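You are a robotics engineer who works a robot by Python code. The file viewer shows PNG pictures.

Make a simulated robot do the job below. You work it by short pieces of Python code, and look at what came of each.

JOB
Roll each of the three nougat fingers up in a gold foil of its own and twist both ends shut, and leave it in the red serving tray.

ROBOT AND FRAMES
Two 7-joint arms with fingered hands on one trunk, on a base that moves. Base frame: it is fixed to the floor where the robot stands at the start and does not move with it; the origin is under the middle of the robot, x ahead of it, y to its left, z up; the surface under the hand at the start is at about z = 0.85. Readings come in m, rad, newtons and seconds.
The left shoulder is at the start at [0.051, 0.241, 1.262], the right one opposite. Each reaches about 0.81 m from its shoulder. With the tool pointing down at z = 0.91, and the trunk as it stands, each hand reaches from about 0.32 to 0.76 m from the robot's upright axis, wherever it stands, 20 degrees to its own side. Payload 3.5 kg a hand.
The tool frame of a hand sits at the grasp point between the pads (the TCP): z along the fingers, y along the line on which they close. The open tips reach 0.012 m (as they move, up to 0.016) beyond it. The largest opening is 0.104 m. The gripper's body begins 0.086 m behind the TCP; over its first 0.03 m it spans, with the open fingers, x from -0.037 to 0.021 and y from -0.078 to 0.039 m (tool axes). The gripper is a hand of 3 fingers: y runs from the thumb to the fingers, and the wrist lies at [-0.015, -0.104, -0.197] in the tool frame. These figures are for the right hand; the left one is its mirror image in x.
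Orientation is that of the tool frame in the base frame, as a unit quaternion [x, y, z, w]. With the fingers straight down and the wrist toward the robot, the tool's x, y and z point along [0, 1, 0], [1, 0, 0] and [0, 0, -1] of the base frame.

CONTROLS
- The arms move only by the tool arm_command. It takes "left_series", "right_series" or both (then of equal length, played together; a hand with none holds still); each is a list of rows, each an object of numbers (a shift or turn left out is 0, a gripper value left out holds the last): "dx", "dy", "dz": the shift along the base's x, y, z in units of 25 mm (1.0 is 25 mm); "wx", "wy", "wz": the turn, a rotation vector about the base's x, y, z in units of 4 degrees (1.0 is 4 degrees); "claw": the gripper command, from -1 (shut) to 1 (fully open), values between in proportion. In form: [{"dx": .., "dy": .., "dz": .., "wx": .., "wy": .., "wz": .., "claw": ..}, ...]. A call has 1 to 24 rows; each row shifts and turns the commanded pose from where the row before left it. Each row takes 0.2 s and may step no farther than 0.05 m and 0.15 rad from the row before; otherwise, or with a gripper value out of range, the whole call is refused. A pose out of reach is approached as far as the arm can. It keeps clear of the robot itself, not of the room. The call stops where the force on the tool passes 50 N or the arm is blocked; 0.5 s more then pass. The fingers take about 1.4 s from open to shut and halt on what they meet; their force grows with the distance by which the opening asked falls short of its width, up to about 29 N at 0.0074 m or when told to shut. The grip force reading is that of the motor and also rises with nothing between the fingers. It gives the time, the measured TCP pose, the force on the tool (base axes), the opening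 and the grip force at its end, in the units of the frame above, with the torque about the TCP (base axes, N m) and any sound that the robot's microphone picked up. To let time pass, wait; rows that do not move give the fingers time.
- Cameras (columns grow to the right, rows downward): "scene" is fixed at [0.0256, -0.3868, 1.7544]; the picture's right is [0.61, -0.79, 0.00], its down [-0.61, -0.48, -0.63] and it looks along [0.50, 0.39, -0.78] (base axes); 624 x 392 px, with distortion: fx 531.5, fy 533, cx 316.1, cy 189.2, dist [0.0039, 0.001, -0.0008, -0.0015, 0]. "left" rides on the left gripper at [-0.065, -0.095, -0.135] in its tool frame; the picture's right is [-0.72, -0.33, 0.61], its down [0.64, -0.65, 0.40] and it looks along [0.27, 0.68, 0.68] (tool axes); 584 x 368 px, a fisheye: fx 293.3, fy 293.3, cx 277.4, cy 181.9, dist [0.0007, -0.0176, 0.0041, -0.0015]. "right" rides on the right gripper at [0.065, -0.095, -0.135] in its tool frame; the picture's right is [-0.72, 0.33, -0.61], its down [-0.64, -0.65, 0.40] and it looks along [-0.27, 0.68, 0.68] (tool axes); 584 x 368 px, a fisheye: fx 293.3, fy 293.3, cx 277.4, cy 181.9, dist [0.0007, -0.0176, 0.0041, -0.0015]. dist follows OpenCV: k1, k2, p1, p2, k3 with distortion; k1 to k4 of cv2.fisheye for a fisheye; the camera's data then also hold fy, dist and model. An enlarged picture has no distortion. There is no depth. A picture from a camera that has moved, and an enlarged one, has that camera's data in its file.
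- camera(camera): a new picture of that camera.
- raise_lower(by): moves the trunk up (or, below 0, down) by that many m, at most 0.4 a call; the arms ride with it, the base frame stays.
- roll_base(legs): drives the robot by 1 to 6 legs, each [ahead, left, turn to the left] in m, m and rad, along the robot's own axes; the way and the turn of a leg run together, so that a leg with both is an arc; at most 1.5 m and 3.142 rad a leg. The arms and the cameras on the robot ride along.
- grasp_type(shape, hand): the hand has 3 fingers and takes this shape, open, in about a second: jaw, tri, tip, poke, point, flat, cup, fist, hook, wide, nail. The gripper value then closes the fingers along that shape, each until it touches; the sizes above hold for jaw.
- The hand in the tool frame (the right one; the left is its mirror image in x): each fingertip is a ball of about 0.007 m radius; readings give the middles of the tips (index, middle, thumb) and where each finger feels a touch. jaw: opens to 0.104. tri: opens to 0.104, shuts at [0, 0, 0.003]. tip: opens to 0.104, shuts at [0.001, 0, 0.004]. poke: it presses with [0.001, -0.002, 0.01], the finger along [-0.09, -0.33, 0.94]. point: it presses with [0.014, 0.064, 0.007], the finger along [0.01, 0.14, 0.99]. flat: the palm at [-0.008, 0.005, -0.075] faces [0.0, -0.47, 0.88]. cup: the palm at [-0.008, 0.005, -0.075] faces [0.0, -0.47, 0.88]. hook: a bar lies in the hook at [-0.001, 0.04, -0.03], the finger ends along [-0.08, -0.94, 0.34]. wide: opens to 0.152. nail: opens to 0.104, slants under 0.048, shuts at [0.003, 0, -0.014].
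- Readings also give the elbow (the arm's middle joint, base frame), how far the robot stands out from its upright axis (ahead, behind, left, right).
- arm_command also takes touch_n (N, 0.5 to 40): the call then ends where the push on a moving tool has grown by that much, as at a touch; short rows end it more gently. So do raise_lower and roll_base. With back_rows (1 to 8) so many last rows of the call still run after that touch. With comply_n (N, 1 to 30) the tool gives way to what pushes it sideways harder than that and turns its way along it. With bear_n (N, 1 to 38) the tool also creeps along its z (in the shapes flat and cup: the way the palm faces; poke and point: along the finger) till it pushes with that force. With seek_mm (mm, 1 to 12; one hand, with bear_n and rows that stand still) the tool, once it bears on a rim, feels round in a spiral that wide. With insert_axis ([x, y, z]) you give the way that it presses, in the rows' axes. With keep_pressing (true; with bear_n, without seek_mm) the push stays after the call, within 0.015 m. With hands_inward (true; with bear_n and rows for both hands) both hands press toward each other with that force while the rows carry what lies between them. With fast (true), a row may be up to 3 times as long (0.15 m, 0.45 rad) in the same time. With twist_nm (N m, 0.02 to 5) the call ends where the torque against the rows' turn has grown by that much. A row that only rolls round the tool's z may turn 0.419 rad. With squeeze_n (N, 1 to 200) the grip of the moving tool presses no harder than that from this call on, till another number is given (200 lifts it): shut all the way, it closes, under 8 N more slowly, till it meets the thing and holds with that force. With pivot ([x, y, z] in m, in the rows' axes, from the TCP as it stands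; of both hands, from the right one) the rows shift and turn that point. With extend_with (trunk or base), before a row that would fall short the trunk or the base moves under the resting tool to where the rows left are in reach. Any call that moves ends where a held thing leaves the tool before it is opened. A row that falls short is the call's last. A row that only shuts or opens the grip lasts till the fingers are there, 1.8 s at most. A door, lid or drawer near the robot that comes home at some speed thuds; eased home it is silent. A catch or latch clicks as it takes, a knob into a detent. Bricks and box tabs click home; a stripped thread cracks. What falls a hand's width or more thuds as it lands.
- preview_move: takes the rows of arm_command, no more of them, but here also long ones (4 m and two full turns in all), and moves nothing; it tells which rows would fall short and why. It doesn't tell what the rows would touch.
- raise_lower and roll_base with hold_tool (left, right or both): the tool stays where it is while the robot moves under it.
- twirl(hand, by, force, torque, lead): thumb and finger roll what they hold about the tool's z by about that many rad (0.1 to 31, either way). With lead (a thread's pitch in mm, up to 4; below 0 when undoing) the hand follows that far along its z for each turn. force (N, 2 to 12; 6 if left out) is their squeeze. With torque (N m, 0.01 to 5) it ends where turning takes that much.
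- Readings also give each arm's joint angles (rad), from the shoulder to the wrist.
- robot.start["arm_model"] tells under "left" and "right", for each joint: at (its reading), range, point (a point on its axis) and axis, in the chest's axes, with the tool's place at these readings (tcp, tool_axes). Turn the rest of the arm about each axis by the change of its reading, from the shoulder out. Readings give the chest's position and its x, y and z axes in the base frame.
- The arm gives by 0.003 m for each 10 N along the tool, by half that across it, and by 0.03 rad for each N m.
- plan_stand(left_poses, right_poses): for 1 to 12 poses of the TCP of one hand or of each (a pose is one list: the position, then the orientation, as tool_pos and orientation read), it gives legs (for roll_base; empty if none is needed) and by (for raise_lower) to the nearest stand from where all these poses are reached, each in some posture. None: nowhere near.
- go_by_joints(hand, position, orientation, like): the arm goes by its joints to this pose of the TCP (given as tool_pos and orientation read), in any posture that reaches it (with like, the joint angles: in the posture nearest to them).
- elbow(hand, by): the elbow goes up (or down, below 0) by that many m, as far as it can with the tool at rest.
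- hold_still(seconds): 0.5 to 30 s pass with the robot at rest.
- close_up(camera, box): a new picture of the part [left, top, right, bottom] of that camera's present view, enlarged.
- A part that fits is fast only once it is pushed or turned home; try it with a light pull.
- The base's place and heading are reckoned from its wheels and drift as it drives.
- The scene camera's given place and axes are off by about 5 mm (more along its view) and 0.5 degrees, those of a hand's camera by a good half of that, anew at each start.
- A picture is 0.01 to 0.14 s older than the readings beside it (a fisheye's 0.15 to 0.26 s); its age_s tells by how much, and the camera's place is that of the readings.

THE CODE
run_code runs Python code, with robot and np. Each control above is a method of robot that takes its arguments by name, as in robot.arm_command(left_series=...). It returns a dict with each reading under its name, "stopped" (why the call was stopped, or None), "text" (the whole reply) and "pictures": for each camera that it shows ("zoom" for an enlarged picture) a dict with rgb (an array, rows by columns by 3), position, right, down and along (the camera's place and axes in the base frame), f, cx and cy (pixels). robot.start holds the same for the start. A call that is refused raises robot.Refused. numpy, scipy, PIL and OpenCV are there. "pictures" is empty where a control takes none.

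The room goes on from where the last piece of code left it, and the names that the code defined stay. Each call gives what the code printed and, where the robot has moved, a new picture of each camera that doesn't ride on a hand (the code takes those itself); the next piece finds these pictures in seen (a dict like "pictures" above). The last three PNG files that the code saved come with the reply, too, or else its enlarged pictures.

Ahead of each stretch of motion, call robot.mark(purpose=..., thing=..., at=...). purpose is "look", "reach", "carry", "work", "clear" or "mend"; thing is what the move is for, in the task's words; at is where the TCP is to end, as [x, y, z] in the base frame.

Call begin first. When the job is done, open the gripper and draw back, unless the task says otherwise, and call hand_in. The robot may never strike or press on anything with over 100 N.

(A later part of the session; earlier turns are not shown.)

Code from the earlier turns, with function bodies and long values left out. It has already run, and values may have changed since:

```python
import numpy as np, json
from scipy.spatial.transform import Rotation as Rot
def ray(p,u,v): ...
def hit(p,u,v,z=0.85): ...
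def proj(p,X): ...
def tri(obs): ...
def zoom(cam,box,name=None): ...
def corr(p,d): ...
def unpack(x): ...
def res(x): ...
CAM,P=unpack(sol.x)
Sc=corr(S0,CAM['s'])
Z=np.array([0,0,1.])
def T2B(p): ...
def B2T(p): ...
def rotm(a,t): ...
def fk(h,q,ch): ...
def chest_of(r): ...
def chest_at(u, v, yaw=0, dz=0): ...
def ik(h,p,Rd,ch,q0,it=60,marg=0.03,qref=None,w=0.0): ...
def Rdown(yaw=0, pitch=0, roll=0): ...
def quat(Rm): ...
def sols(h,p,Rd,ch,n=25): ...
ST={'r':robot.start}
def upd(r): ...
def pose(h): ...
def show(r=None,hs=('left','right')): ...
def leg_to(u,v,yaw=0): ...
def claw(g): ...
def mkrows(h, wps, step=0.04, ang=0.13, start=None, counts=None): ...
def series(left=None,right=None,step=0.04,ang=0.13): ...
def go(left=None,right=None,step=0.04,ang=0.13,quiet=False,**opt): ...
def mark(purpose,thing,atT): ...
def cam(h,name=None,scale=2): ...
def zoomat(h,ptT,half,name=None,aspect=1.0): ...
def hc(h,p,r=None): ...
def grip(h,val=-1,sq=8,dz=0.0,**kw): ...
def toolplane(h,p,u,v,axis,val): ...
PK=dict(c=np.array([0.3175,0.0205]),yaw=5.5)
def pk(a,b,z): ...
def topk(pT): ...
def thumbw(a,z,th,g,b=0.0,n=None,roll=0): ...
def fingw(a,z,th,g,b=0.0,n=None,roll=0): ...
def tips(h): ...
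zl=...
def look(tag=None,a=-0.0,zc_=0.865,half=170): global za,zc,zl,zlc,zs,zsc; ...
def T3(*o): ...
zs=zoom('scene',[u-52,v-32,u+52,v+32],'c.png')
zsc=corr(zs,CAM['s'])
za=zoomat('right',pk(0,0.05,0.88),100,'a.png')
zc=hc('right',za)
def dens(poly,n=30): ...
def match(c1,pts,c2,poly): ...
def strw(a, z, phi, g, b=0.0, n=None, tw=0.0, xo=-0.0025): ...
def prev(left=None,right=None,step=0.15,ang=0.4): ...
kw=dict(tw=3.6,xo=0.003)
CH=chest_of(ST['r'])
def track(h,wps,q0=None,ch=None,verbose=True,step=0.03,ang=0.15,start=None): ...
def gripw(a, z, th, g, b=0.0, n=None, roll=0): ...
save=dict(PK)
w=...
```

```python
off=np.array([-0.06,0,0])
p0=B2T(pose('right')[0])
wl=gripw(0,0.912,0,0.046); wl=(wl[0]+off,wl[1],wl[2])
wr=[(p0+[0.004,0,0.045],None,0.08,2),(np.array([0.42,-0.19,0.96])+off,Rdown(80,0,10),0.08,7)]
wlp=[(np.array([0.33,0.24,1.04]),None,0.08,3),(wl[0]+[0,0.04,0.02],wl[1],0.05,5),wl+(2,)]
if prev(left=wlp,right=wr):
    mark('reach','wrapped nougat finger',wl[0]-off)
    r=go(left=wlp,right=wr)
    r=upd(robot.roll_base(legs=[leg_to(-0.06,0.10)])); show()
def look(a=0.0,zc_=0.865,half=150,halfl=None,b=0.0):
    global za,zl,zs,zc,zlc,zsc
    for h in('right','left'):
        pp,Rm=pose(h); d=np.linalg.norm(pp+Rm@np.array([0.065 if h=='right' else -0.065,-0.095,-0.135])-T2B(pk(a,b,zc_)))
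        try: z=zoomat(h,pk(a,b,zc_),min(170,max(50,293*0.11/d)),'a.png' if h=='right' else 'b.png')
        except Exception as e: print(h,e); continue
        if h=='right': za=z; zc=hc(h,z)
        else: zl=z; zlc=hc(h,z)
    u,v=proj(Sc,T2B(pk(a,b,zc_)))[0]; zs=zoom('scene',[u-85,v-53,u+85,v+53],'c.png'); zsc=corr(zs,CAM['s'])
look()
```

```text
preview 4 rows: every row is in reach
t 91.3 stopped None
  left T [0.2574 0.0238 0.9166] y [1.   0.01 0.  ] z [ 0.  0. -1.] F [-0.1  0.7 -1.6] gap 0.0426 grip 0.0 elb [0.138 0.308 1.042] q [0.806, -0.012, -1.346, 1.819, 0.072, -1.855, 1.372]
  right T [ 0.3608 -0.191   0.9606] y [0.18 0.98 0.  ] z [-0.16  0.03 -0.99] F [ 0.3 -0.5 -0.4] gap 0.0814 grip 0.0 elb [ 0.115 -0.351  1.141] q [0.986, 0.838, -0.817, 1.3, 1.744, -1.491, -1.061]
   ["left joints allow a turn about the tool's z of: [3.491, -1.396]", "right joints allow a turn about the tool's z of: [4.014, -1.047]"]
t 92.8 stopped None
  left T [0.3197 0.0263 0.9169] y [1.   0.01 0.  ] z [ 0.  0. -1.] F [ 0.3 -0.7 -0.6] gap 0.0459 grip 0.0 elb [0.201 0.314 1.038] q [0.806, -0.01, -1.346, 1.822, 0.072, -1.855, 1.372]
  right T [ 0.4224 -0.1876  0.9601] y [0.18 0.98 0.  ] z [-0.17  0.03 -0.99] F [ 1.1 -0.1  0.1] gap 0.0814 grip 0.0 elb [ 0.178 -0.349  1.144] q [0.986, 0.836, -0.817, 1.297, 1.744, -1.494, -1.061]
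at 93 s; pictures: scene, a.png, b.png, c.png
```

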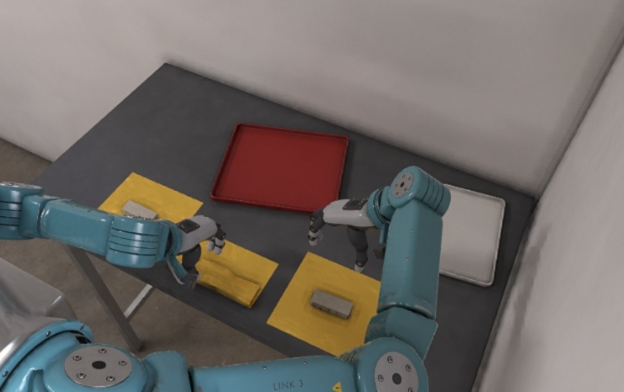

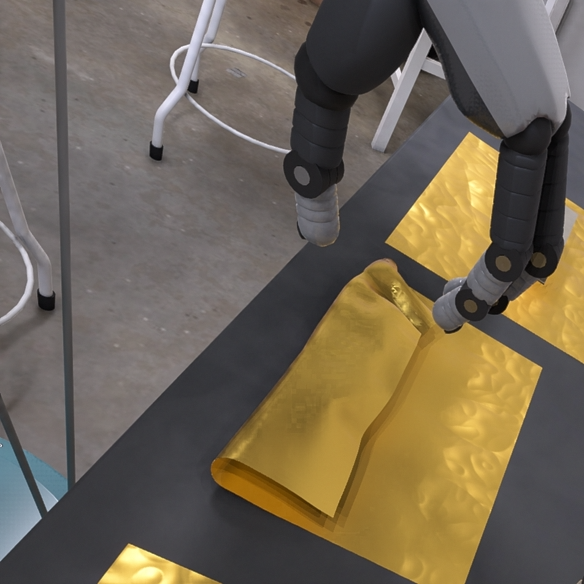

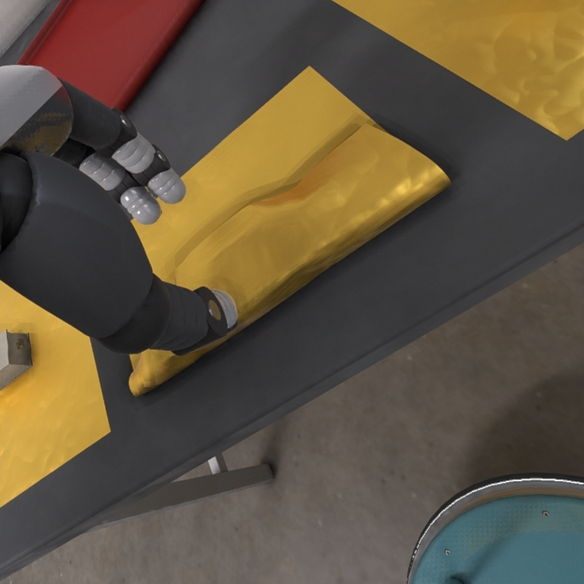

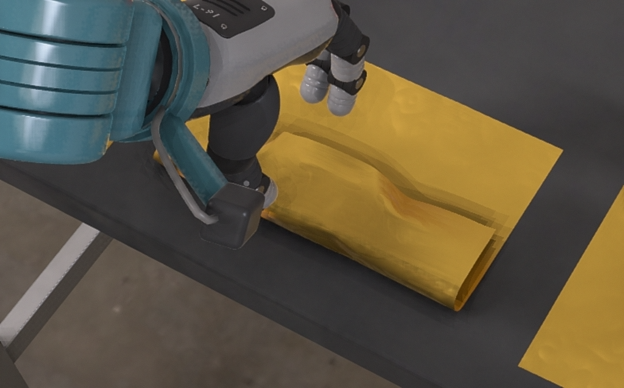

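```python
print('FR',T3((zlc,309,66),(zsc,563,150)),topk(B2T(hit(zlc,309,66,.849))),topk(B2T(hit(zsc,563,150,.849))))
print('FL',topk(B2T(hit(zc,543,367,.849))),'far edge',topk(B2T(hit(zc,472,583,.849))))
print('flap R corner',T3((zc,334,517),(zlc,367,124)),T3((zc,334,517),(zlc,367,124),(zsc,494,230)))
print('R bend',T3((zc,211,470),(zlc,451,181)))
print('L bend',T3((zc,385,259),(zlc,135,393)))
match(zc,[(349,480),(363,440),(385,408),(400,378),(412,352),(421,333)],zlc,[(367,124),(330,152),(295,185),(245,205),(210,232),(178,265)])
print('f1 NR',B2T(hit(zc,385,242,.849)),B2T(hit(zlc,110,432,.849)),B2T(P['f1NR']),'f3 NL',B2T(hit(zc,128,543,.849)),B2T(hit(zlc,567,140,.849)),B2T(P['f3NL']))
print('near bottom',[topk(B2T(hit(zlc,u,v,.851))) for u,v in [(440,193),(350,256),(290,298),(240,330)]])
```

```text
FR (array([ 0.0905, -0.0956,  0.848 ]), [0.0005, 0.0005]) [ 0.089  -0.0956  0.849 ] [ 0.0904 -0.0956  0.849 ]
FL [0.0887 0.0939 0.849 ] far edge [ 0.0926 -0.0827  0.849 ]
flap R corner (array([ 0.0281, -0.0911,  0.8567]), [0.0007, 0.0007]) (array([ 0.0282, -0.0908,  0.857 ]), [0.0004, 0.001, 0.0008])
R bend (array([-0.0189, -0.0965,  0.8565]), [0.0002, 0.0002])
L bend (array([-0.0151,  0.0899,  0.8577]), [0.0007, 0.0007])
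(349, 480) [([331.0, 151.0], [0.0266, -0.0702, 0.8588])] 0.0
(363, 440) [([295.0, 185.0], [0.0234, -0.0457, 0.8599])] 0.0
(385, 408) [([261.0, 199.0], [0.0251, -0.0283, 0.8671])] 0.0001
(400, 378) [([231.0, 216.0], [0.0246, -0.0112, 0.8726])] 0.0001
(412, 352) [([200.0, 242.0], [0.0234, 0.0102, 0.8728])] 0.0
(421, 333) [([178.0, 265.0], [0.0221, 0.0285, 0.8715])] 0.0004
f1 NR [0.2952 0.1431 0.849 ] [0.2956 0.1428 0.849 ] [0.2966 0.1475 0.849 ] f3 NL [ 0.2923 -0.1146  0.849 ] [ 0.2919 -0.1137  0.849 ] [ 0.2958 -0.1125  0.849 ]
near bottom [array([-0.0181, -0.0909,  0.851 ]), array([-0.0183, -0.0445,  0.851 ]), array([-0.0185, -0.0099,  0.851 ]), array([-0.0175,  0.0208,  0.851 ])]
at 93 s; pictures: none, as the robot has not moved
```

```python
w=[gripw(-0.002,0.888,0,0.039,b=-0.001,n=3),gripw(-0.003,0.8625,0,0.039,b=-0.001,n=5)]
mark('reach','wrapped nougat finger',w[-1][0])
r=go(left=w,touch_n=2.5); print(tips('left'))
if not r['stopped']:
    r=grip('left',sq=6); print(tips('left'))
look()
```

```text
t 95.2 stopped None
  left T [0.3182 0.0223 0.8664] y [1.   0.01 0.  ] z [ 0.  0. -1.] F [ 0.1 -0.1 -0.6] gap 0.0394 grip 0.1 elb [0.185 0.314 1.027] q [0.738, -0.002, -1.401, 1.712, 0.003, -1.724, 1.41]
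   ["left joints allow a turn about the tool's z of: [3.142, -0.524]"]
[array([ 0.025 , -0.0063,  0.8622]), array([0.0262, 0.0104, 0.8626]), array([-0.0289, -0.0006,  0.863 ])]
t 96.5 stopped None
  left T [0.318  0.0233 0.8661] y [1.   0.01 0.  ] z [ 0.  0. -1.] F [0.2 0.1 0.8] gap 0.0158 grip 6.0 elb [0.184 0.312 1.026] q [0.738, -0.002, -1.4, 1.714, 0.005, -1.726, 1.408]
   ['left_touch: [[-0.0061, 0.0094, 0.0051], [0.0115, 0.0108, 0.0046], [0.0, -0.0158, 0.0042]]', "left joints allow a turn about the tool's z of: [3.142, -0.524]"]
[array([ 0.0157, -0.0059,  0.8608]), array([0.0166, 0.0107, 0.8601]), array([-0.0234,  0.0002,  0.8627])]
at 97 s; pictures: scene, a.png, b.png, c.png
```

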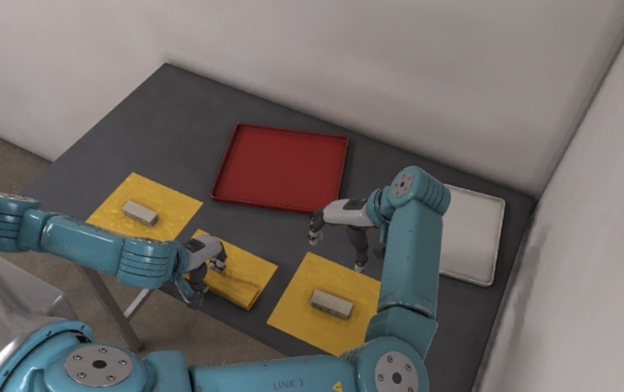

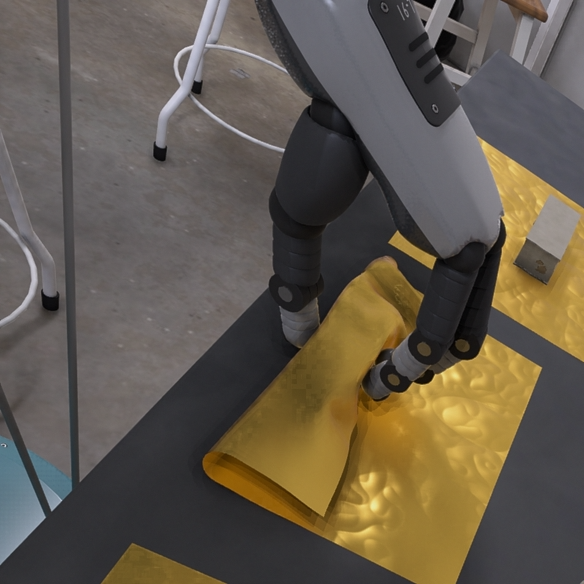

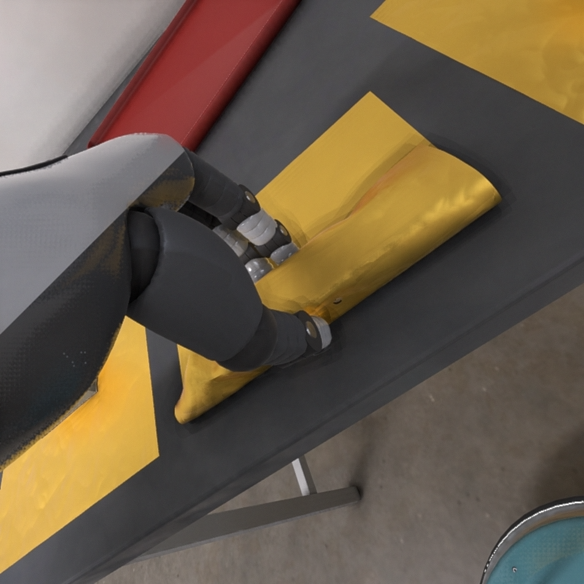

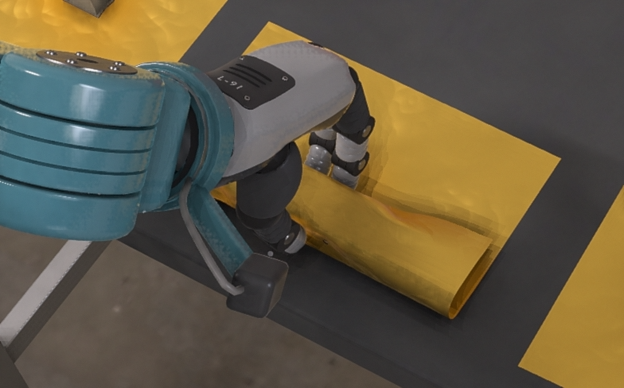

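```python
def about(h,pivT,axisB,deg,shift=(0,0,0),start=None):
    p,Rm=start or pose(h); Rr=rotm(axisB,np.radians(deg)); c=T2B(pivT)
    return (B2T(c+Rr@(p-c))+np.array(shift),Rr@Rm)
def baxis():
    t=np.radians(PK['yaw']); return T2B([-np.sin(t),np.cos(t),0])
st=pose('left'); piv=pk(0.016,0,0.8605)
w=[about('left',piv,baxis(),d,(0,0,0.0015*min(1,d/20)),st)+(None,2) for d in (10,20,30,40,50)]
if prev(left=w):
    mark('work','gold foil',w[-1][0]); r=go(left=w,touch_n=4); print(tips('left'))
look(a=0.02)
```

```text
preview 5 rows: every row is in reach
t 99.2 stopped None
  left T [0.3281 0.0239 0.8797] y [ 0.64  0.   -0.77] z [-0.77 -0.   -0.64] F [-0.4 -0.  -1.1] gap 0.0156 grip 6.0 elb [0.252 0.267 1.124] q [1.148, -0.152, -1.36, 0.935, 1.201, -1.602, 1.061]
   ['left_touch: [[-0.005, 0.0113, 0.0048], [0.0112, 0.0107, 0.005], [-0.0003, -0.0144, 0.0044]]', "left joints allow a turn about the tool's z of: [1.396, -0.349]"]
[array([ 0.0159, -0.0054,  0.8636]), array([0.016 , 0.0112, 0.8624]), array([-0.0077,  0.0008,  0.8948])]
at 103 s; pictures: scene, a.png, b.png, c.png
```

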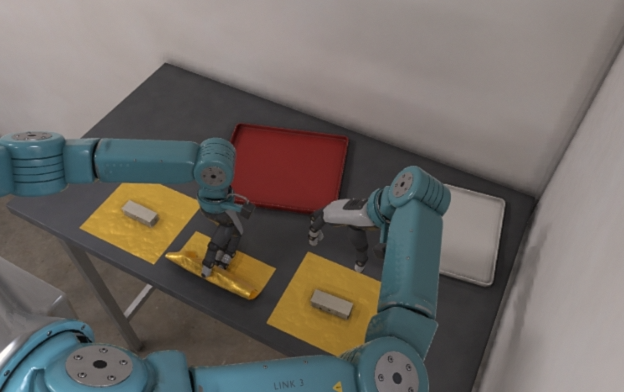

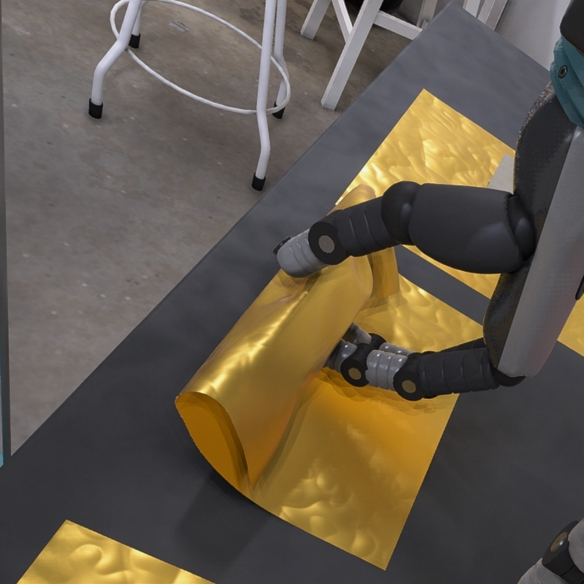

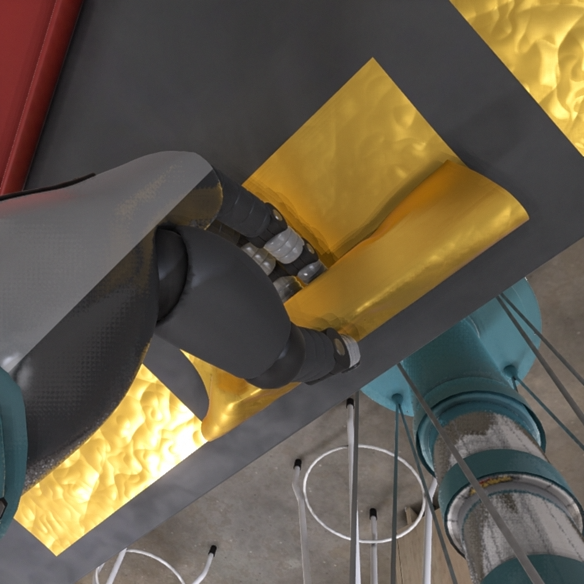

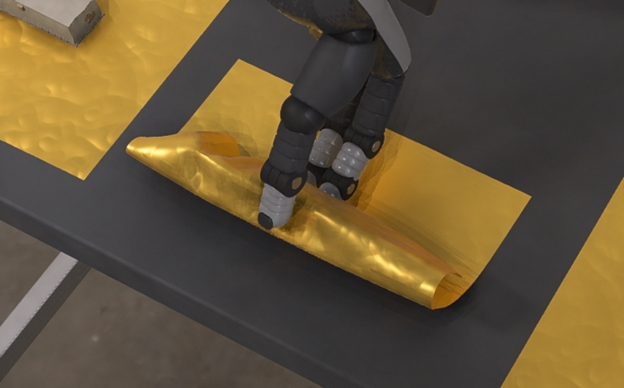

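```python
stU=st  # upright grip pose
dW=B2T(stU[0])-pk(-0.0036,0,0.849); 
PKold=dict(PK)
new=dict(c=np.array([0.306,0.035]),yaw=-8.0)
Rz=rotm(Z,np.radians(new['yaw']-PK['yaw']))
pend=np.array([*new['c'],0.849])+Rz@dW; Rend=Rz@stU[1]
w=[(pend+[0.004,-0.003,0.008],rotm(baxis(),np.radians(10))@Rend,None,6),(pend+[0,0,0.003],Rend,None,2)]
if prev(left=w):
    mark('work','gold foil',pend); r=go(left=w,quiet=True)
    r=go(left=[(pend+[0,0,-0.001],Rend,None,2)],touch_n=1.5)
    PK.update(new); print(tips('left'))
look(a=0.02)
```

```text
preview 3 rows: every row is in reach
t 111.7 stopped stopped in row 2 (left hand): the force on the tool changed by as much as was asked; the commanded pose now lies on the row's line, as far along as the tool got
  left T [0.3082 0.034  0.8668] y [ 0.99 -0.14  0.  ] z [ 0.01  0.01 -1.  ] F [0.5 0.4 0.3] gap 0.0156 grip 6.2 elb [0.257 0.333 1.108] q [1.141, 0.066, -1.801, 1.817, 0.361, -1.578, 1.733]
   ['left_touch: [[-0.0065, 0.011, 0.0054], [0.0109, 0.0095, 0.0042], [0.0006, -0.0148, 0.0043]]', "left joints allow a turn about the tool's z of: [1.396, -1.571]", "stopped in row 2 (left hand): the force on the tool changed by as much as was asked; the commanded pose now lies on the row's line, as far along as the tool got"]
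[array([ 0.019 , -0.0067,  0.8615]), array([0.0199, 0.0099, 0.861 ]), array([-0.0193, -0.0015,  0.8629])]
at 112 s; pictures: scene, a.png, b.png, c.png
```

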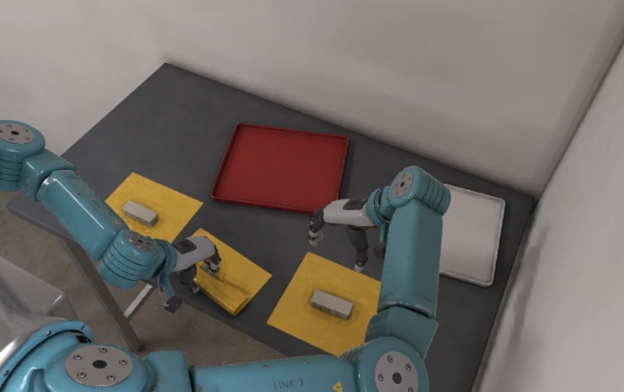

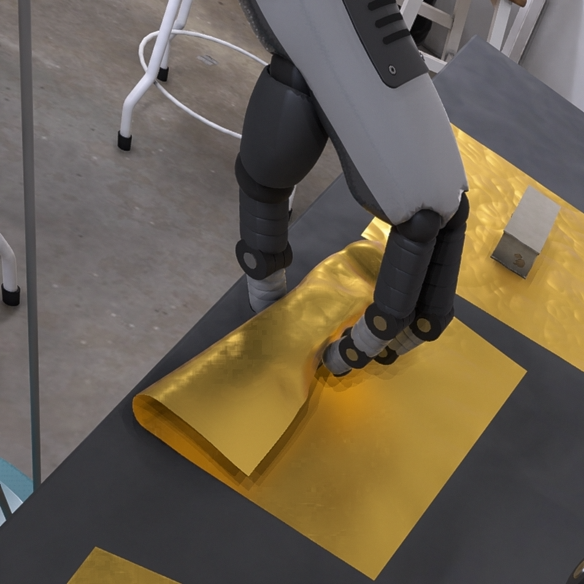

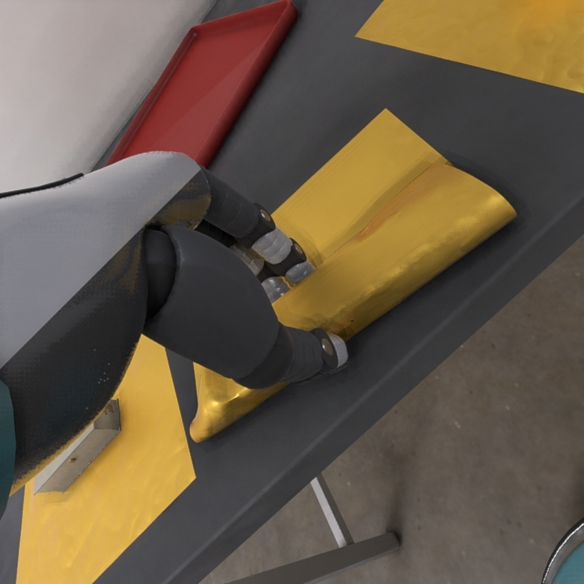

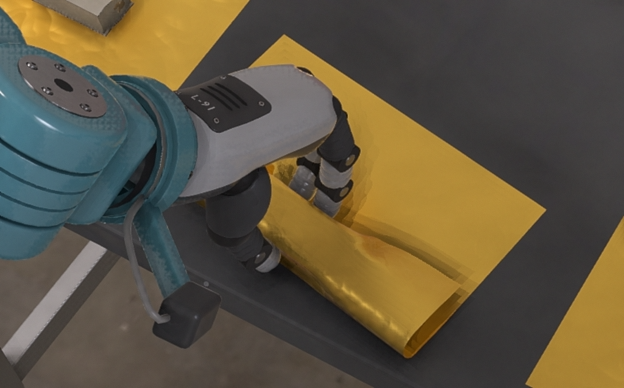

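```python
print('FR',T3((zlc,386,108),(zc,374,580)),T3((zlc,386,108),(zc,374,580),(zsc,546,210)))
print('FL',T3((zc,527,371),(zsc,284,35)),topk(B2T(hit(zc,527,371,.849))))
print('flap R corner',T3((zc,249,477),(zlc,447,162)))
print('R bend',T3((zc,133,405),(zlc,518,213)))
```

```text
FR (array([ 0.0898, -0.0962,  0.8493]), [0.0, 0.0]) (array([ 0.09  , -0.0963,  0.8493]), [0.0001, 0.0002, 0.0003])
FL (array([0.0918, 0.0926, 0.8499]), [0.0005, 0.0005]) [0.0913 0.0935 0.849 ]
flap R corner (array([ 0.0265, -0.0922,  0.8542]), [0.0022, 0.0022])
R bend (array([-0.0195, -0.0946,  0.8585]), [0.0002, 0.0002])
at 112 s; pictures: none, as the robot has not moved
```

```python
LG=pose('left')   # upright grip on the table
def aaxis():
    t=np.radians(PK['yaw']); return np.array([np.cos(t),np.sin(t),0])
wl=[about('left',pk(0,0,0.859),baxis(),-20,-0.015*aaxis()+[0,0,0.04],LG)+(None,7)]
kwf=dict(tw=3.6,xo=0.003)
wr=[strw(0.105,0.895,-22,0.085,b=-0.03,n=7,**kwf)]
ok=prev(left=wl,right=wr)
prev(left=wl+wl+wl,right=wr+[strw(0.085,0.868,-35,0.085,**kwf),strw(0.062,0.868,-40,0.085,**kwf)])
if ok:
    mark('work','gold foil',wl[-1][0]); r=go(left=wl,right=wr); print(tips('left'),tips('right'))
look(a=0.03,zc_=0.89)
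```

```text
preview 2 rows: left hand would fall short: row 1, 2 (row 1: the arm would meet the robot's body; short by 0.017 m and 0.14 rad; the last pose is in reach with the trunk moved by 0.05 m; with extend_with the robot looks for a place from which the rows are in reach)
left fingertips at the last pose, as now bent (base frame): [[0.298, 0.083, 0.908], [0.297, 0.1, 0.908], [0.26, 0.088, 0.895]]
right fingertips at the last pose, as now bent (base frame): [[0.398, 0.111, 0.895], [0.414, 0.11, 0.888], [0.403, 0.015, 0.896]]
preview 4 rows: left hand would fall short: row 1, 2, 3, 4 (row 1: the arm would meet the robot's body; short by 0.017 m and 0.14 rad; the last pose is in reach with the trunk moved by 0.05 m; with extend_with the robot looks for a place from which the rows are in reach)
left fingertips at the last pose, as now bent (base frame): [[0.298, 0.083, 0.908], [0.297, 0.1, 0.908], [0.26, 0.088, 0.895]]
right fingertips at the last pose, as now bent (base frame): [[0.354, 0.139, 0.868], [0.367, 0.138, 0.857], [0.359, 0.044, 0.868]]
at 112 s; pictures: scene, a.png, b.png, c.png
```

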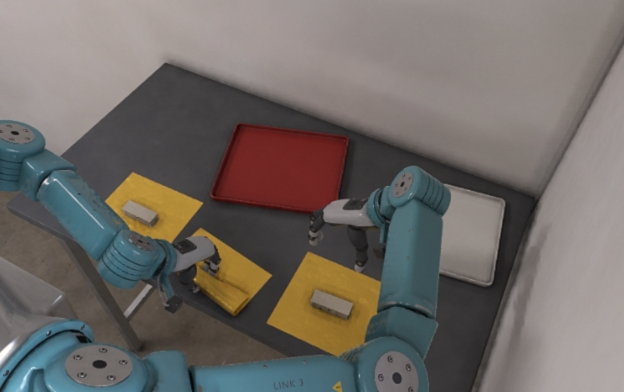

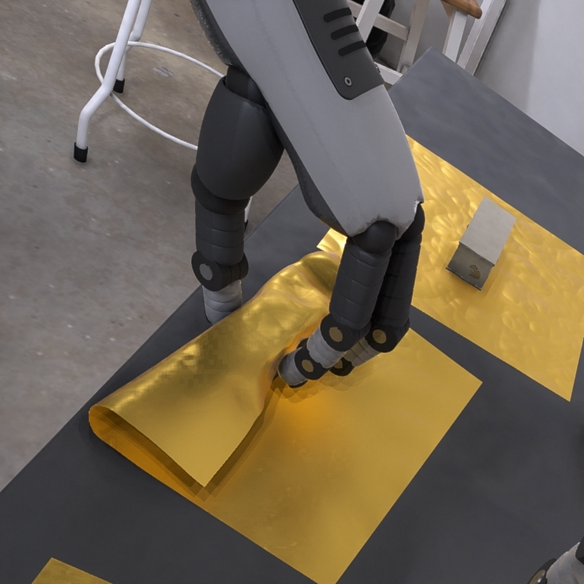

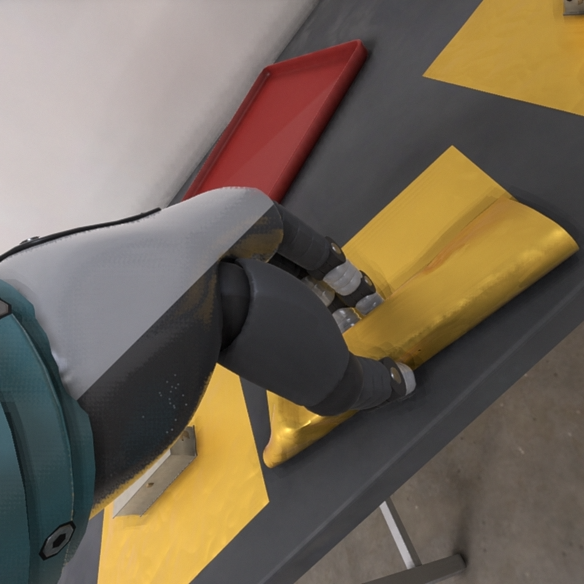

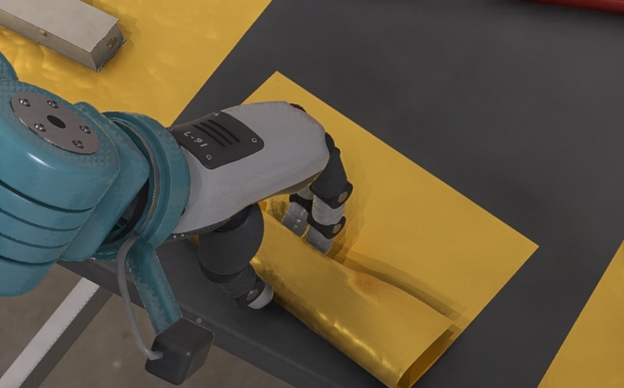

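```python
wl=[about('left',pk(0,0,0.859),baxis(),-10,np.array([0,0,0.048]),LG)+(None,7)]
wr=[strw(0.112,0.89,-20,0.085,b=-0.03,n=7,**kwf)]
ok=prev(left=wl,right=wr)
prev(left=wl+wl+wl,right=wr+[strw(0.085,0.868,-35,0.085,**kwf),strw(0.062,0.868,-40,0.085,**kwf)])
if ok:
    mark('work','gold foil',wl[-1][0]); r=go(left=wl,right=wr); print(tips('left'),tips('right'))
    look(a=0.03,zc_=0.89)
```

```text
preview 2 rows: every row is in reach
preview 4 rows: every row is in reach
t 113.6 stopped None
  left T [0.3075 0.0352 0.9144] y [ 0.97 -0.14  0.18] z [ 0.18 -0.02 -0.98] F [ 0.2  0.8 -1. ] gap 0.0156 grip 5.9 elb [0.26  0.332 1.118] q [1.18, 0.059, -1.815, 1.974, 0.229, -1.749, 1.789]
  right T [ 0.4171 -0.0117  0.8922] y [ 0.19  0.98 -0.02] z [-0.34  0.04 -0.94] F [ 0.3 -0.4 -0.2] gap 0.0854 grip 0.1 elb [ 0.224 -0.248  1.094] q [0.974, 0.435, -0.946, 1.155, 1.587, -1.381, -0.803]
   ['left_touch: [[-0.0067, 0.011, 0.0048], [0.0106, 0.0094, 0.0041], [-0.0004, -0.016, 0.004]]', "left joints allow a turn about the tool's z of: [1.745, -1.222]", "right joints allow a turn about the tool's z of: [3.142, -0.524]"]
[array([ 0.0188, -0.0056,  0.9121]), array([0.0194, 0.0116, 0.9139]), array([-0.0192, -0.0004,  0.9068])] [array([0.112 , 0.0177, 0.8897]), array([0.1284, 0.017 , 0.884 ]), array([ 0.1124, -0.0804,  0.8895])]
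at 114 s; pictures: scene, a.png, b.png, c.png
```

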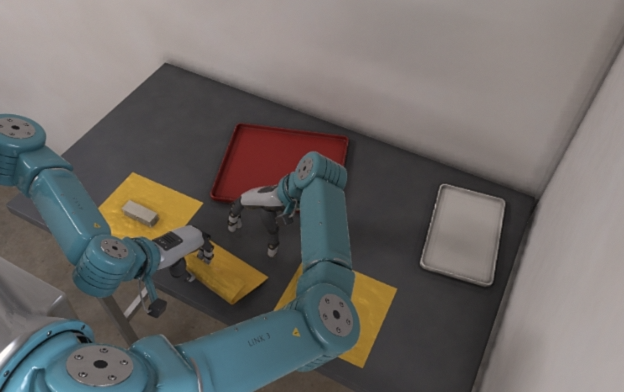

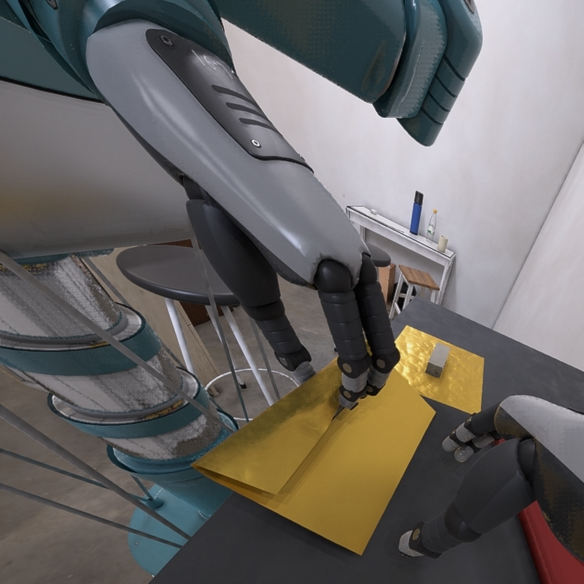

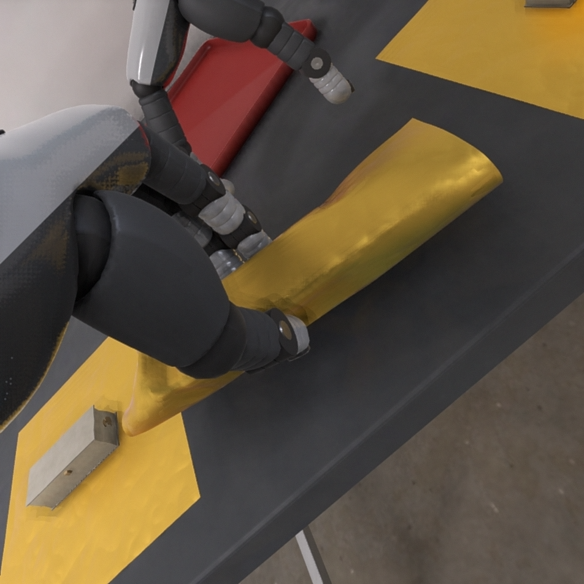

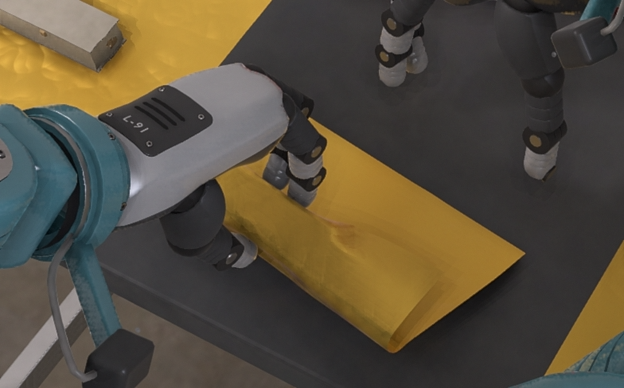

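```python
print('FR',T3((zc,361,555),(zsc,525,254)))
print('flap R corner',T3((zc,276,494),(zlc,413,118)))
print('R bend',T3((zc,192,465),(zlc,503,178)),T3((zc,192,465),(zsc,393,352)))
match(zc,[(215,478),(240,492),(270,508),(300,523),(330,539)],zsc,[(393,352),(420,336),(460,305),(500,274),(525,254)])
for zz in (0.85,0.86,0.87): print(topk(B2T(hit(zc,436,412,zz))))
```

```text
FR (array([ 0.083 , -0.0933,  0.8485]), [0.0002, 0.0002])
flap R corner (array([ 0.0284, -0.0915,  0.9059]), [0.0002, 0.0002])
R bend (array([-0.0198, -0.0943,  0.9027]), [0.0003, 0.0003]) (array([-0.0178, -0.0964,  0.9044]), [0.0014, 0.0014])
(215, 478) [([398.0, 349.0], [-0.0118, -0.0941, 0.8935])] 0.0
(240, 492) [([416.0, 338.0], [0.0004, -0.0941, 0.8857])] 0.0
(270, 508) [([441.0, 320.0], [0.0177, -0.0941, 0.8776])] 0.0
(300, 523) [([466.0, 301.0], [0.0364, -0.0935, 0.8685])] 0.0
(330, 539) [([494.0, 278.0], [0.0582, -0.0937, 0.8596])] 0.0
[0.0805 0.0965 0.85  ]
[0.0814 0.085  0.86  ]
[0.0823 0.0735 0.87  ]
at 114 s; pictures: none, as the robot has not moved
```

```python
# grip offset: TCP relative to the nougat's foot point, in the roll's frame
def carryw(c,yaw,dz=0.0,g=None,n=None):
    Rz=rotm(Z,np.radians(yaw-GR['yaw'])); w=(np.array([c[0],c[1],0.849+dz])+Rz@GR['d'],Rz@GR['R'],g)
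    return w if n is None else w+(n,)
GR=dict(yaw=PK['yaw'],d=B2T(LG[0])-np.array([*PK['c'],0.849]),R=LG[1]); print(GR['d'])
wl=[carryw((0.335,0.035),-12,0.002,n=5),carryw((0.352,0.036),-50,0.002,n=5),carryw((0.355,0.036),-90,0.002,n=5),carryw((0.352,0.032),-135,0.002,n=6),carryw((0.329,0.022),-180,0.001,n=6)]
wr=[((0.40,-0.15,0.95),Rdown(85,0,0),0.085,5),((0.30,-0.20,0.96),Rdown(85,0,-20),0.085,5)]
prev(left=wl,right=wr)
track('left',wl)
```

```text
[ 0.0022 -0.001   0.0178]
preview 9 rows: every row is in reach
  err 0.000 [ 1.18  0.09 -1.78  1.77  0.39 -1.47  1.63] elb [0.26 0.34 1.12]
  err 0.000 [ 1.35  0.23 -1.89  1.74  0.6  -0.85  1.05] elb [0.28 0.38 1.16]
  err 0.000 [ 1.58  0.14 -2.16  1.5   1.83 -0.34 -0.42] elb [0.3  0.36 1.22]
  err 0.000 [ 1.35 -0.01 -1.8   1.    2.13 -1.11 -1.57] elb [0.28 0.31 1.17]
  err 0.003 [ 1.23 -0.37 -1.57  0.49  1.75 -1.7  -2.27] elb [0.24 0.21 1.15]
at 114 s; pictures: scene
```

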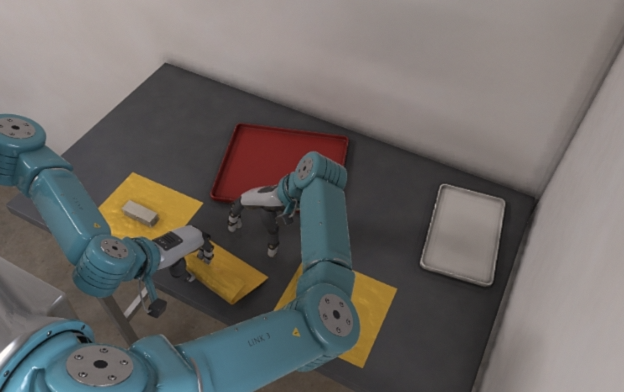

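```python
wl=[carryw((0.312,0.035),-8,0.025,n=2),carryw((0.335,0.035),-12,0.0025,n=4),carryw((0.352,0.036),-50,0.0025,n=6),carryw((0.355,0.036),-90,0.0025,n=6)]
wr=[((0.43,-0.06,0.94),Rdown(85,0,15),0.085,3),((0.40,-0.17,0.96),Rdown(85,0,0),0.085,4),((0.32,-0.20,0.96),Rdown(85,0,-15),0.085,4)]
mark('carry','wrapped nougat finger',carryw((0.327,0.028),-174)[0])
r=go(left=wl,right=wr,ang=0.12)
PK.update(c=np.array([0.355,0.036]),yaw=-90.0); print(tips('left')); look(a=0.03)
```

```text
t 117.7 stopped None
  left T [0.3533 0.0329 0.8688] y [ 0.   -1.    0.01] z [ 0.01 -0.01 -1.  ] F [-0.1  0.6 -0.7] gap 0.0156 grip 5.7 elb [0.293 0.373 1.2  ] q [1.494, 0.192, -2.025, 1.496, 1.679, -0.447, -0.386]
  right T [ 0.3199 -0.1991  0.9597] y [0.09 1.   0.  ] z [ 0.25 -0.02 -0.97] F [-0.4  0.3  0.5] gap 0.0854 grip 0.0 elb [ 0.037 -0.434  1.213] q [0.431, 1.433, -0.648, 2.1, 1.763, -0.817, -1.166]
   ['left_touch: [[-0.0059, 0.0106, 0.0047], [0.0105, 0.0111, 0.0044], [0.0001, -0.0145, 0.004]]', "left joints allow a turn about the tool's z of: [1.396, 0.0]", "right joints allow a turn about the tool's z of: [0.349, -3.316]"]
[array([ 0.0198, -0.0077,  0.8635]), array([0.0204, 0.0095, 0.8638]), array([-0.0197, -0.0017,  0.8645])]
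at 118 s; pictures: scene, a.png, b.png, c.png
```

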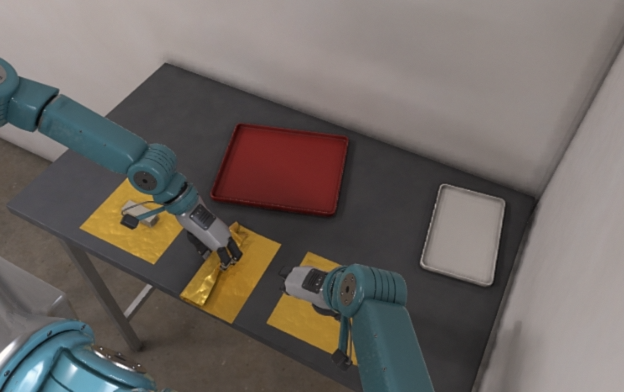

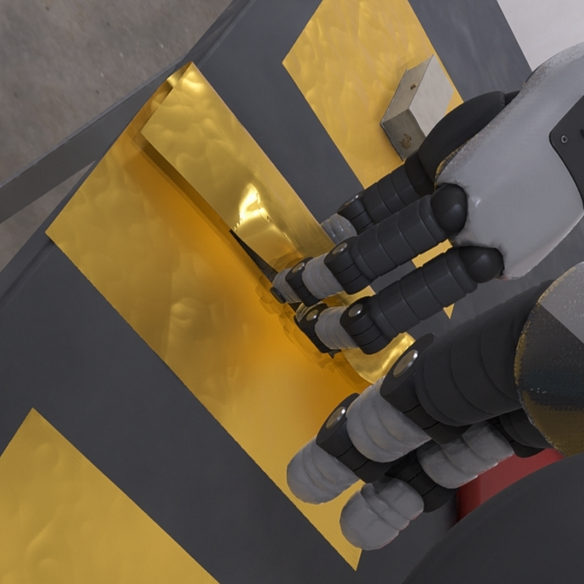

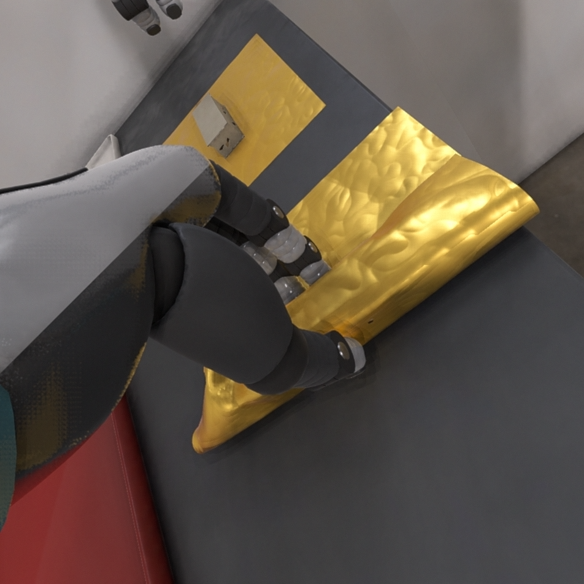

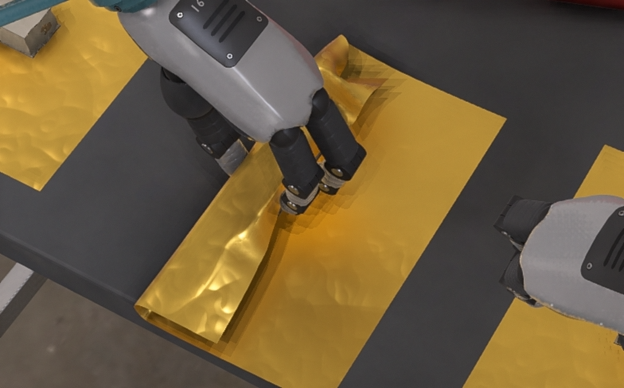

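```python
print(ST['r']['stands out'],ST['r']['robot x, y, heading'],B2T([*ST['r']['robot x, y, heading'][:2],0]))
print(ST['r']['text'][-600:])
print(B2T(fk('right',ST['r']['right_joint angles'],chest_of(ST['r']))[3][3]))
```

```text
[0.468, 0.24, 0.343, 0.605] [-0.0754, 0.0868, 0.179] [-0.0586  0.0989  0.    ]
w
right_fingertips: [[0.0062, 0.0482, 0.0038], [-0.0112, 0.0485, 0.0035], [0.0, -0.0497, 0.0041]]
right_joint angles: [0.431, 1.433, -0.648, 2.1, 1.763, -0.817, -1.166]
right_elbow: [0.1143, -0.4204, 1.2133]
left joints allow a turn about the tool's z of: [1.396, 0.0]
right joints allow a turn about the tool's z of: [0.349, -3.316]
trunk travel left (down, up): [-0.358, 0.396]
robot x, y, heading: [-0.0754, 0.0868, 0.179]
stands out: [0.468, 0.24, 0.343, 0.605]
chest position: [-0.0399, 0.0959, 1.2621]
chest axes: [[0.9803, 0.1775, -0.0861], [-0.1782, 0.984, -0.0001], [0.0847, 0.0154, 0.9963]]
[ 0.3009 -0.1099  0.9473]
at 118 s; pictures: none, as the robot has not moved
```

```python
mark('mend','right elbow, clear of the wall',B2T(pose('right')[0]))
r=upd(robot.elbow(hand='right',by=-0.15)); show(r,['right']); print(r['stands out'])
wl=[carryw((0.352,0.033),-135,0.0025,n=7),carryw((0.328,0.028),-175,0.002,n=7)]
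if prev(left=wl):
    mark('carry','wrapped nougat finger',wl[-1][0])
    r=go(left=wl)
    PK.update(c=np.array([0.328,0.028]),yaw=5.0); print(tips('left')); look(a=-0.03)
```

```text
t 119.6 stopped None
  right T [ 0.3189 -0.2003  0.9587] y [0.09 1.   0.01] z [ 0.26 -0.02 -0.97] F [-0.1 -0.3  0.2] gap 0.0854 grip 0.1 elb [ 0.017 -0.37   1.068] q [0.052, 0.85, 0.115, 2.096, 1.429, -1.452, -1.154]
   ['left_touch: [[-0.0061, 0.0112, 0.0051], [0.0114, 0.0106, 0.0049], [-0.0001, -0.0151, 0.004]]']
[0.468, 0.24, 0.343, 0.544]
preview 4 rows: every row is in reach
t 122.8 stopped None
  left T [0.3268 0.0289 0.8707] y [-1.   -0.09  0.  ] z [-0.   -0.01 -1.  ] F [ 0.4 -0.6  0.2] gap 0.0157 grip 6.1 elb [0.254 0.22  1.155] q [1.271, -0.309, -1.682, 0.574, 1.908, -1.627, -2.185]
   ['left_touch: [[-0.0061, 0.012, 0.0051], -, [0.0001, -0.0156, 0.0048]]', "left joints allow a turn about the tool's z of: [0.175, -3.665]"]
[array([-0.0178,  0.0069,  0.8654]), array([-0.0183, -0.0104,  0.8656]), array([0.0218, 0.001 , 0.8665])]
at 123 s; pictures: scene, a.png, b.png, c.png
```

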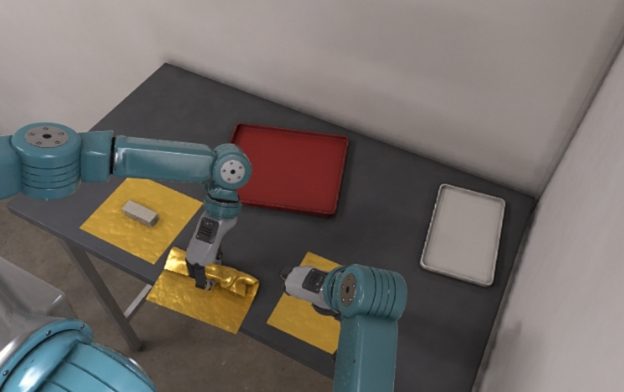

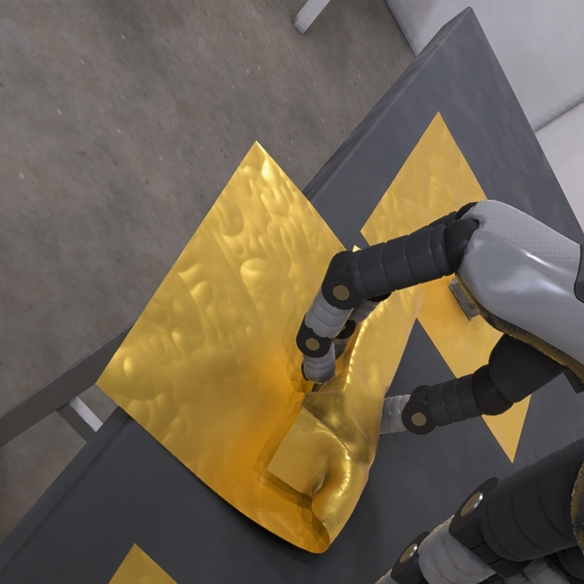

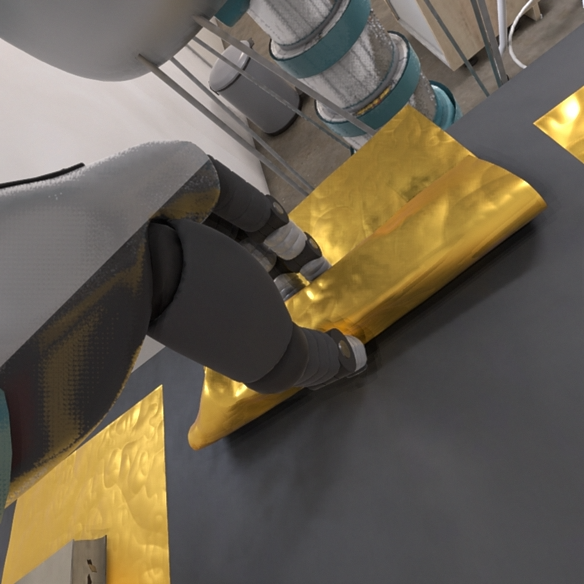

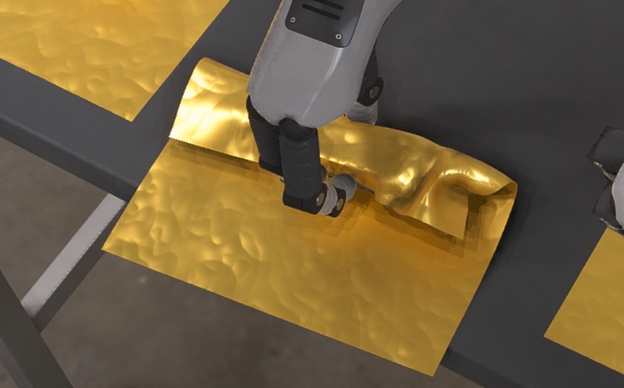

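```python
print('NL',T3((zc,257,141),(zlc,408,105)),T3((zc,257,141),(zsc,102,249)))
print('NR',T3((zc,95,383),(zsc,433,376)))
print('far bend L',T3((zlc,546,204),(zsc,205,58)),'far bend R',T3((zc,322,552),(zlc,195,449)),T3((zc,322,552),(zsc,517,183)))
print('inner flap corner R',T3((zc,266,468),(zsc,464,240)),'L',T3((zlc,478,158),(zsc,169,138)))
print('edge',topk(B2T(hit(zc,304,192,.849))),topk(B2T(hit(zc,117,407,.849))),B2T(hit(zc,117,407,.849)))
p0=B2T(pose('left')[0])
r=go(left=[(p0+[0,0,-0.007],None,None,3)],touch_n=1.5)
```

```text
NL (array([-0.0905,  0.0958,  0.8446]), [0.001, 0.001]) (array([-0.0899,  0.0934,  0.8451]), [0.0003, 0.0003])
NR (array([-0.0871, -0.097 ,  0.8485]), [0.0002, 0.0002])
far bend L (array([0.02  , 0.0962, 0.8669]), [0.001, 0.001]) far bend R (array([ 0.0136, -0.0915,  0.865 ]), [0.0025, 0.0025]) (array([ 0.0163, -0.0929,  0.8653]), [0.0005, 0.0005])
inner flap corner R (array([-0.023 , -0.0828,  0.8657]), [0.0003, 0.0003]) L (array([-0.0238,  0.0955,  0.8527]), [0.0018, 0.0018])
edge [-0.0595  0.0939  0.849 ] [-0.077  -0.0985  0.849 ] [ 0.2599 -0.0768  0.849 ]
t 124.0 stopped stopped in row 3 (left hand): the force on the tool changed by as much as was asked; the commanded pose now lies on the row's line, as far along as the tool got
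  left T [0.3262 0.0277 0.8656] y [-1.  -0.1  0. ] z [-0.   -0.01 -1.  ] F [ 0.1 -0.5 -0.9] gap 0.0157 grip 6.9 elb [0.253 0.22  1.151] q [1.262, -0.319, -1.681, 0.548, 1.899, -1.625, -2.197]
   ['left_touch: [[-0.0058, 0.011, 0.0052], -, [-0.0003, -0.0155, 0.0032]]', "left joints allow a turn about the tool's z of: [0.0, -3.665]", "stopped in row 3 (left hand): the force on the tool changed by as much as was asked; the commanded pose now lies on the row's line, as far along as the tool got"]
at 124 s; pictures: scene
```

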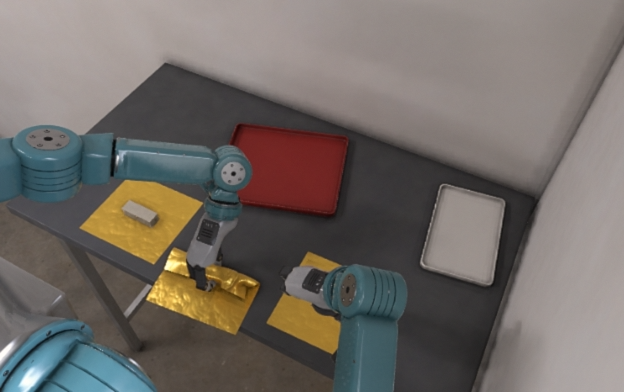

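```python
PK.update(c=np.array([0.3275,0.027]),yaw=5.3)
p0=B2T(pose('left')[0])
mark('clear','wrapped nougat finger',p0+[0,0,0.05])
r=go(left=[(p0+[0,0,0.001],None,0.038,3),(p0+[-0.003,0.005,0.05],None,0.042,2)],quiet=True)
km=dict(tw=-6.3,xo=-0.0055)
wl=[((0.36,0.14,0.96),Rdown(-120),0.046,7),((0.40,0.23,0.98),Rdown(-55),0.046,9)]
wr=[strw(-0.06,0.935,28,0.08,b=-0.12,n=4,**km),strw(-0.112,0.875,45,0.08,n=5,**km),strw(-0.110,0.836,50,0.08,n=3,**km),strw(-0.079,0.835,50,0.08,n=3,**km),strw(-0.076,0.865,48,0.08,n=3,**km)]
if prev(left=wl,right=wr):
    mark('work','gold foil',wr[-1][0]); r=go(left=wl,right=wr); print(tips('right'),r['stands out']); look(a=-0.02)
```

```text
preview 6 rows: every row is in reach
t 130.1 stopped None
  left T [0.3999 0.231  0.9812] y [ 0.57 -0.82  0.  ] z [ 0.  0. -1.] F [-0.  -0.8  0.8] gap 0.0453 grip 0.1 elb [0.207 0.556 1.222] q [1.478, 0.892, -1.639, 1.979, 1.265, -0.791, 0.197]
  right T [0.2476 0.0186 0.8653] y [-0.16  0.98 -0.09] z [ 0.74  0.06 -0.67] F [-1.1  0.3 -0.4] gap 0.0812 grip 0.1 elb [-0.101 -0.254  1.002] q [-0.36, 0.428, -0.456, 2.327, 0.471, -0.834, -1.545]
   ["left joints allow a turn about the tool's z of: [3.142, -2.618]", "right joints allow a turn about the tool's z of: [1.92, -1.745]"]
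[array([-0.0848,  0.0447,  0.854 ]), array([-0.0733,  0.0465,  0.8665]), array([-0.0748, -0.0485,  0.8678])] [0.509, 0.24, 0.521, 0.424]
at 130 s; pictures: scene, a.png, b.png, c.png
```

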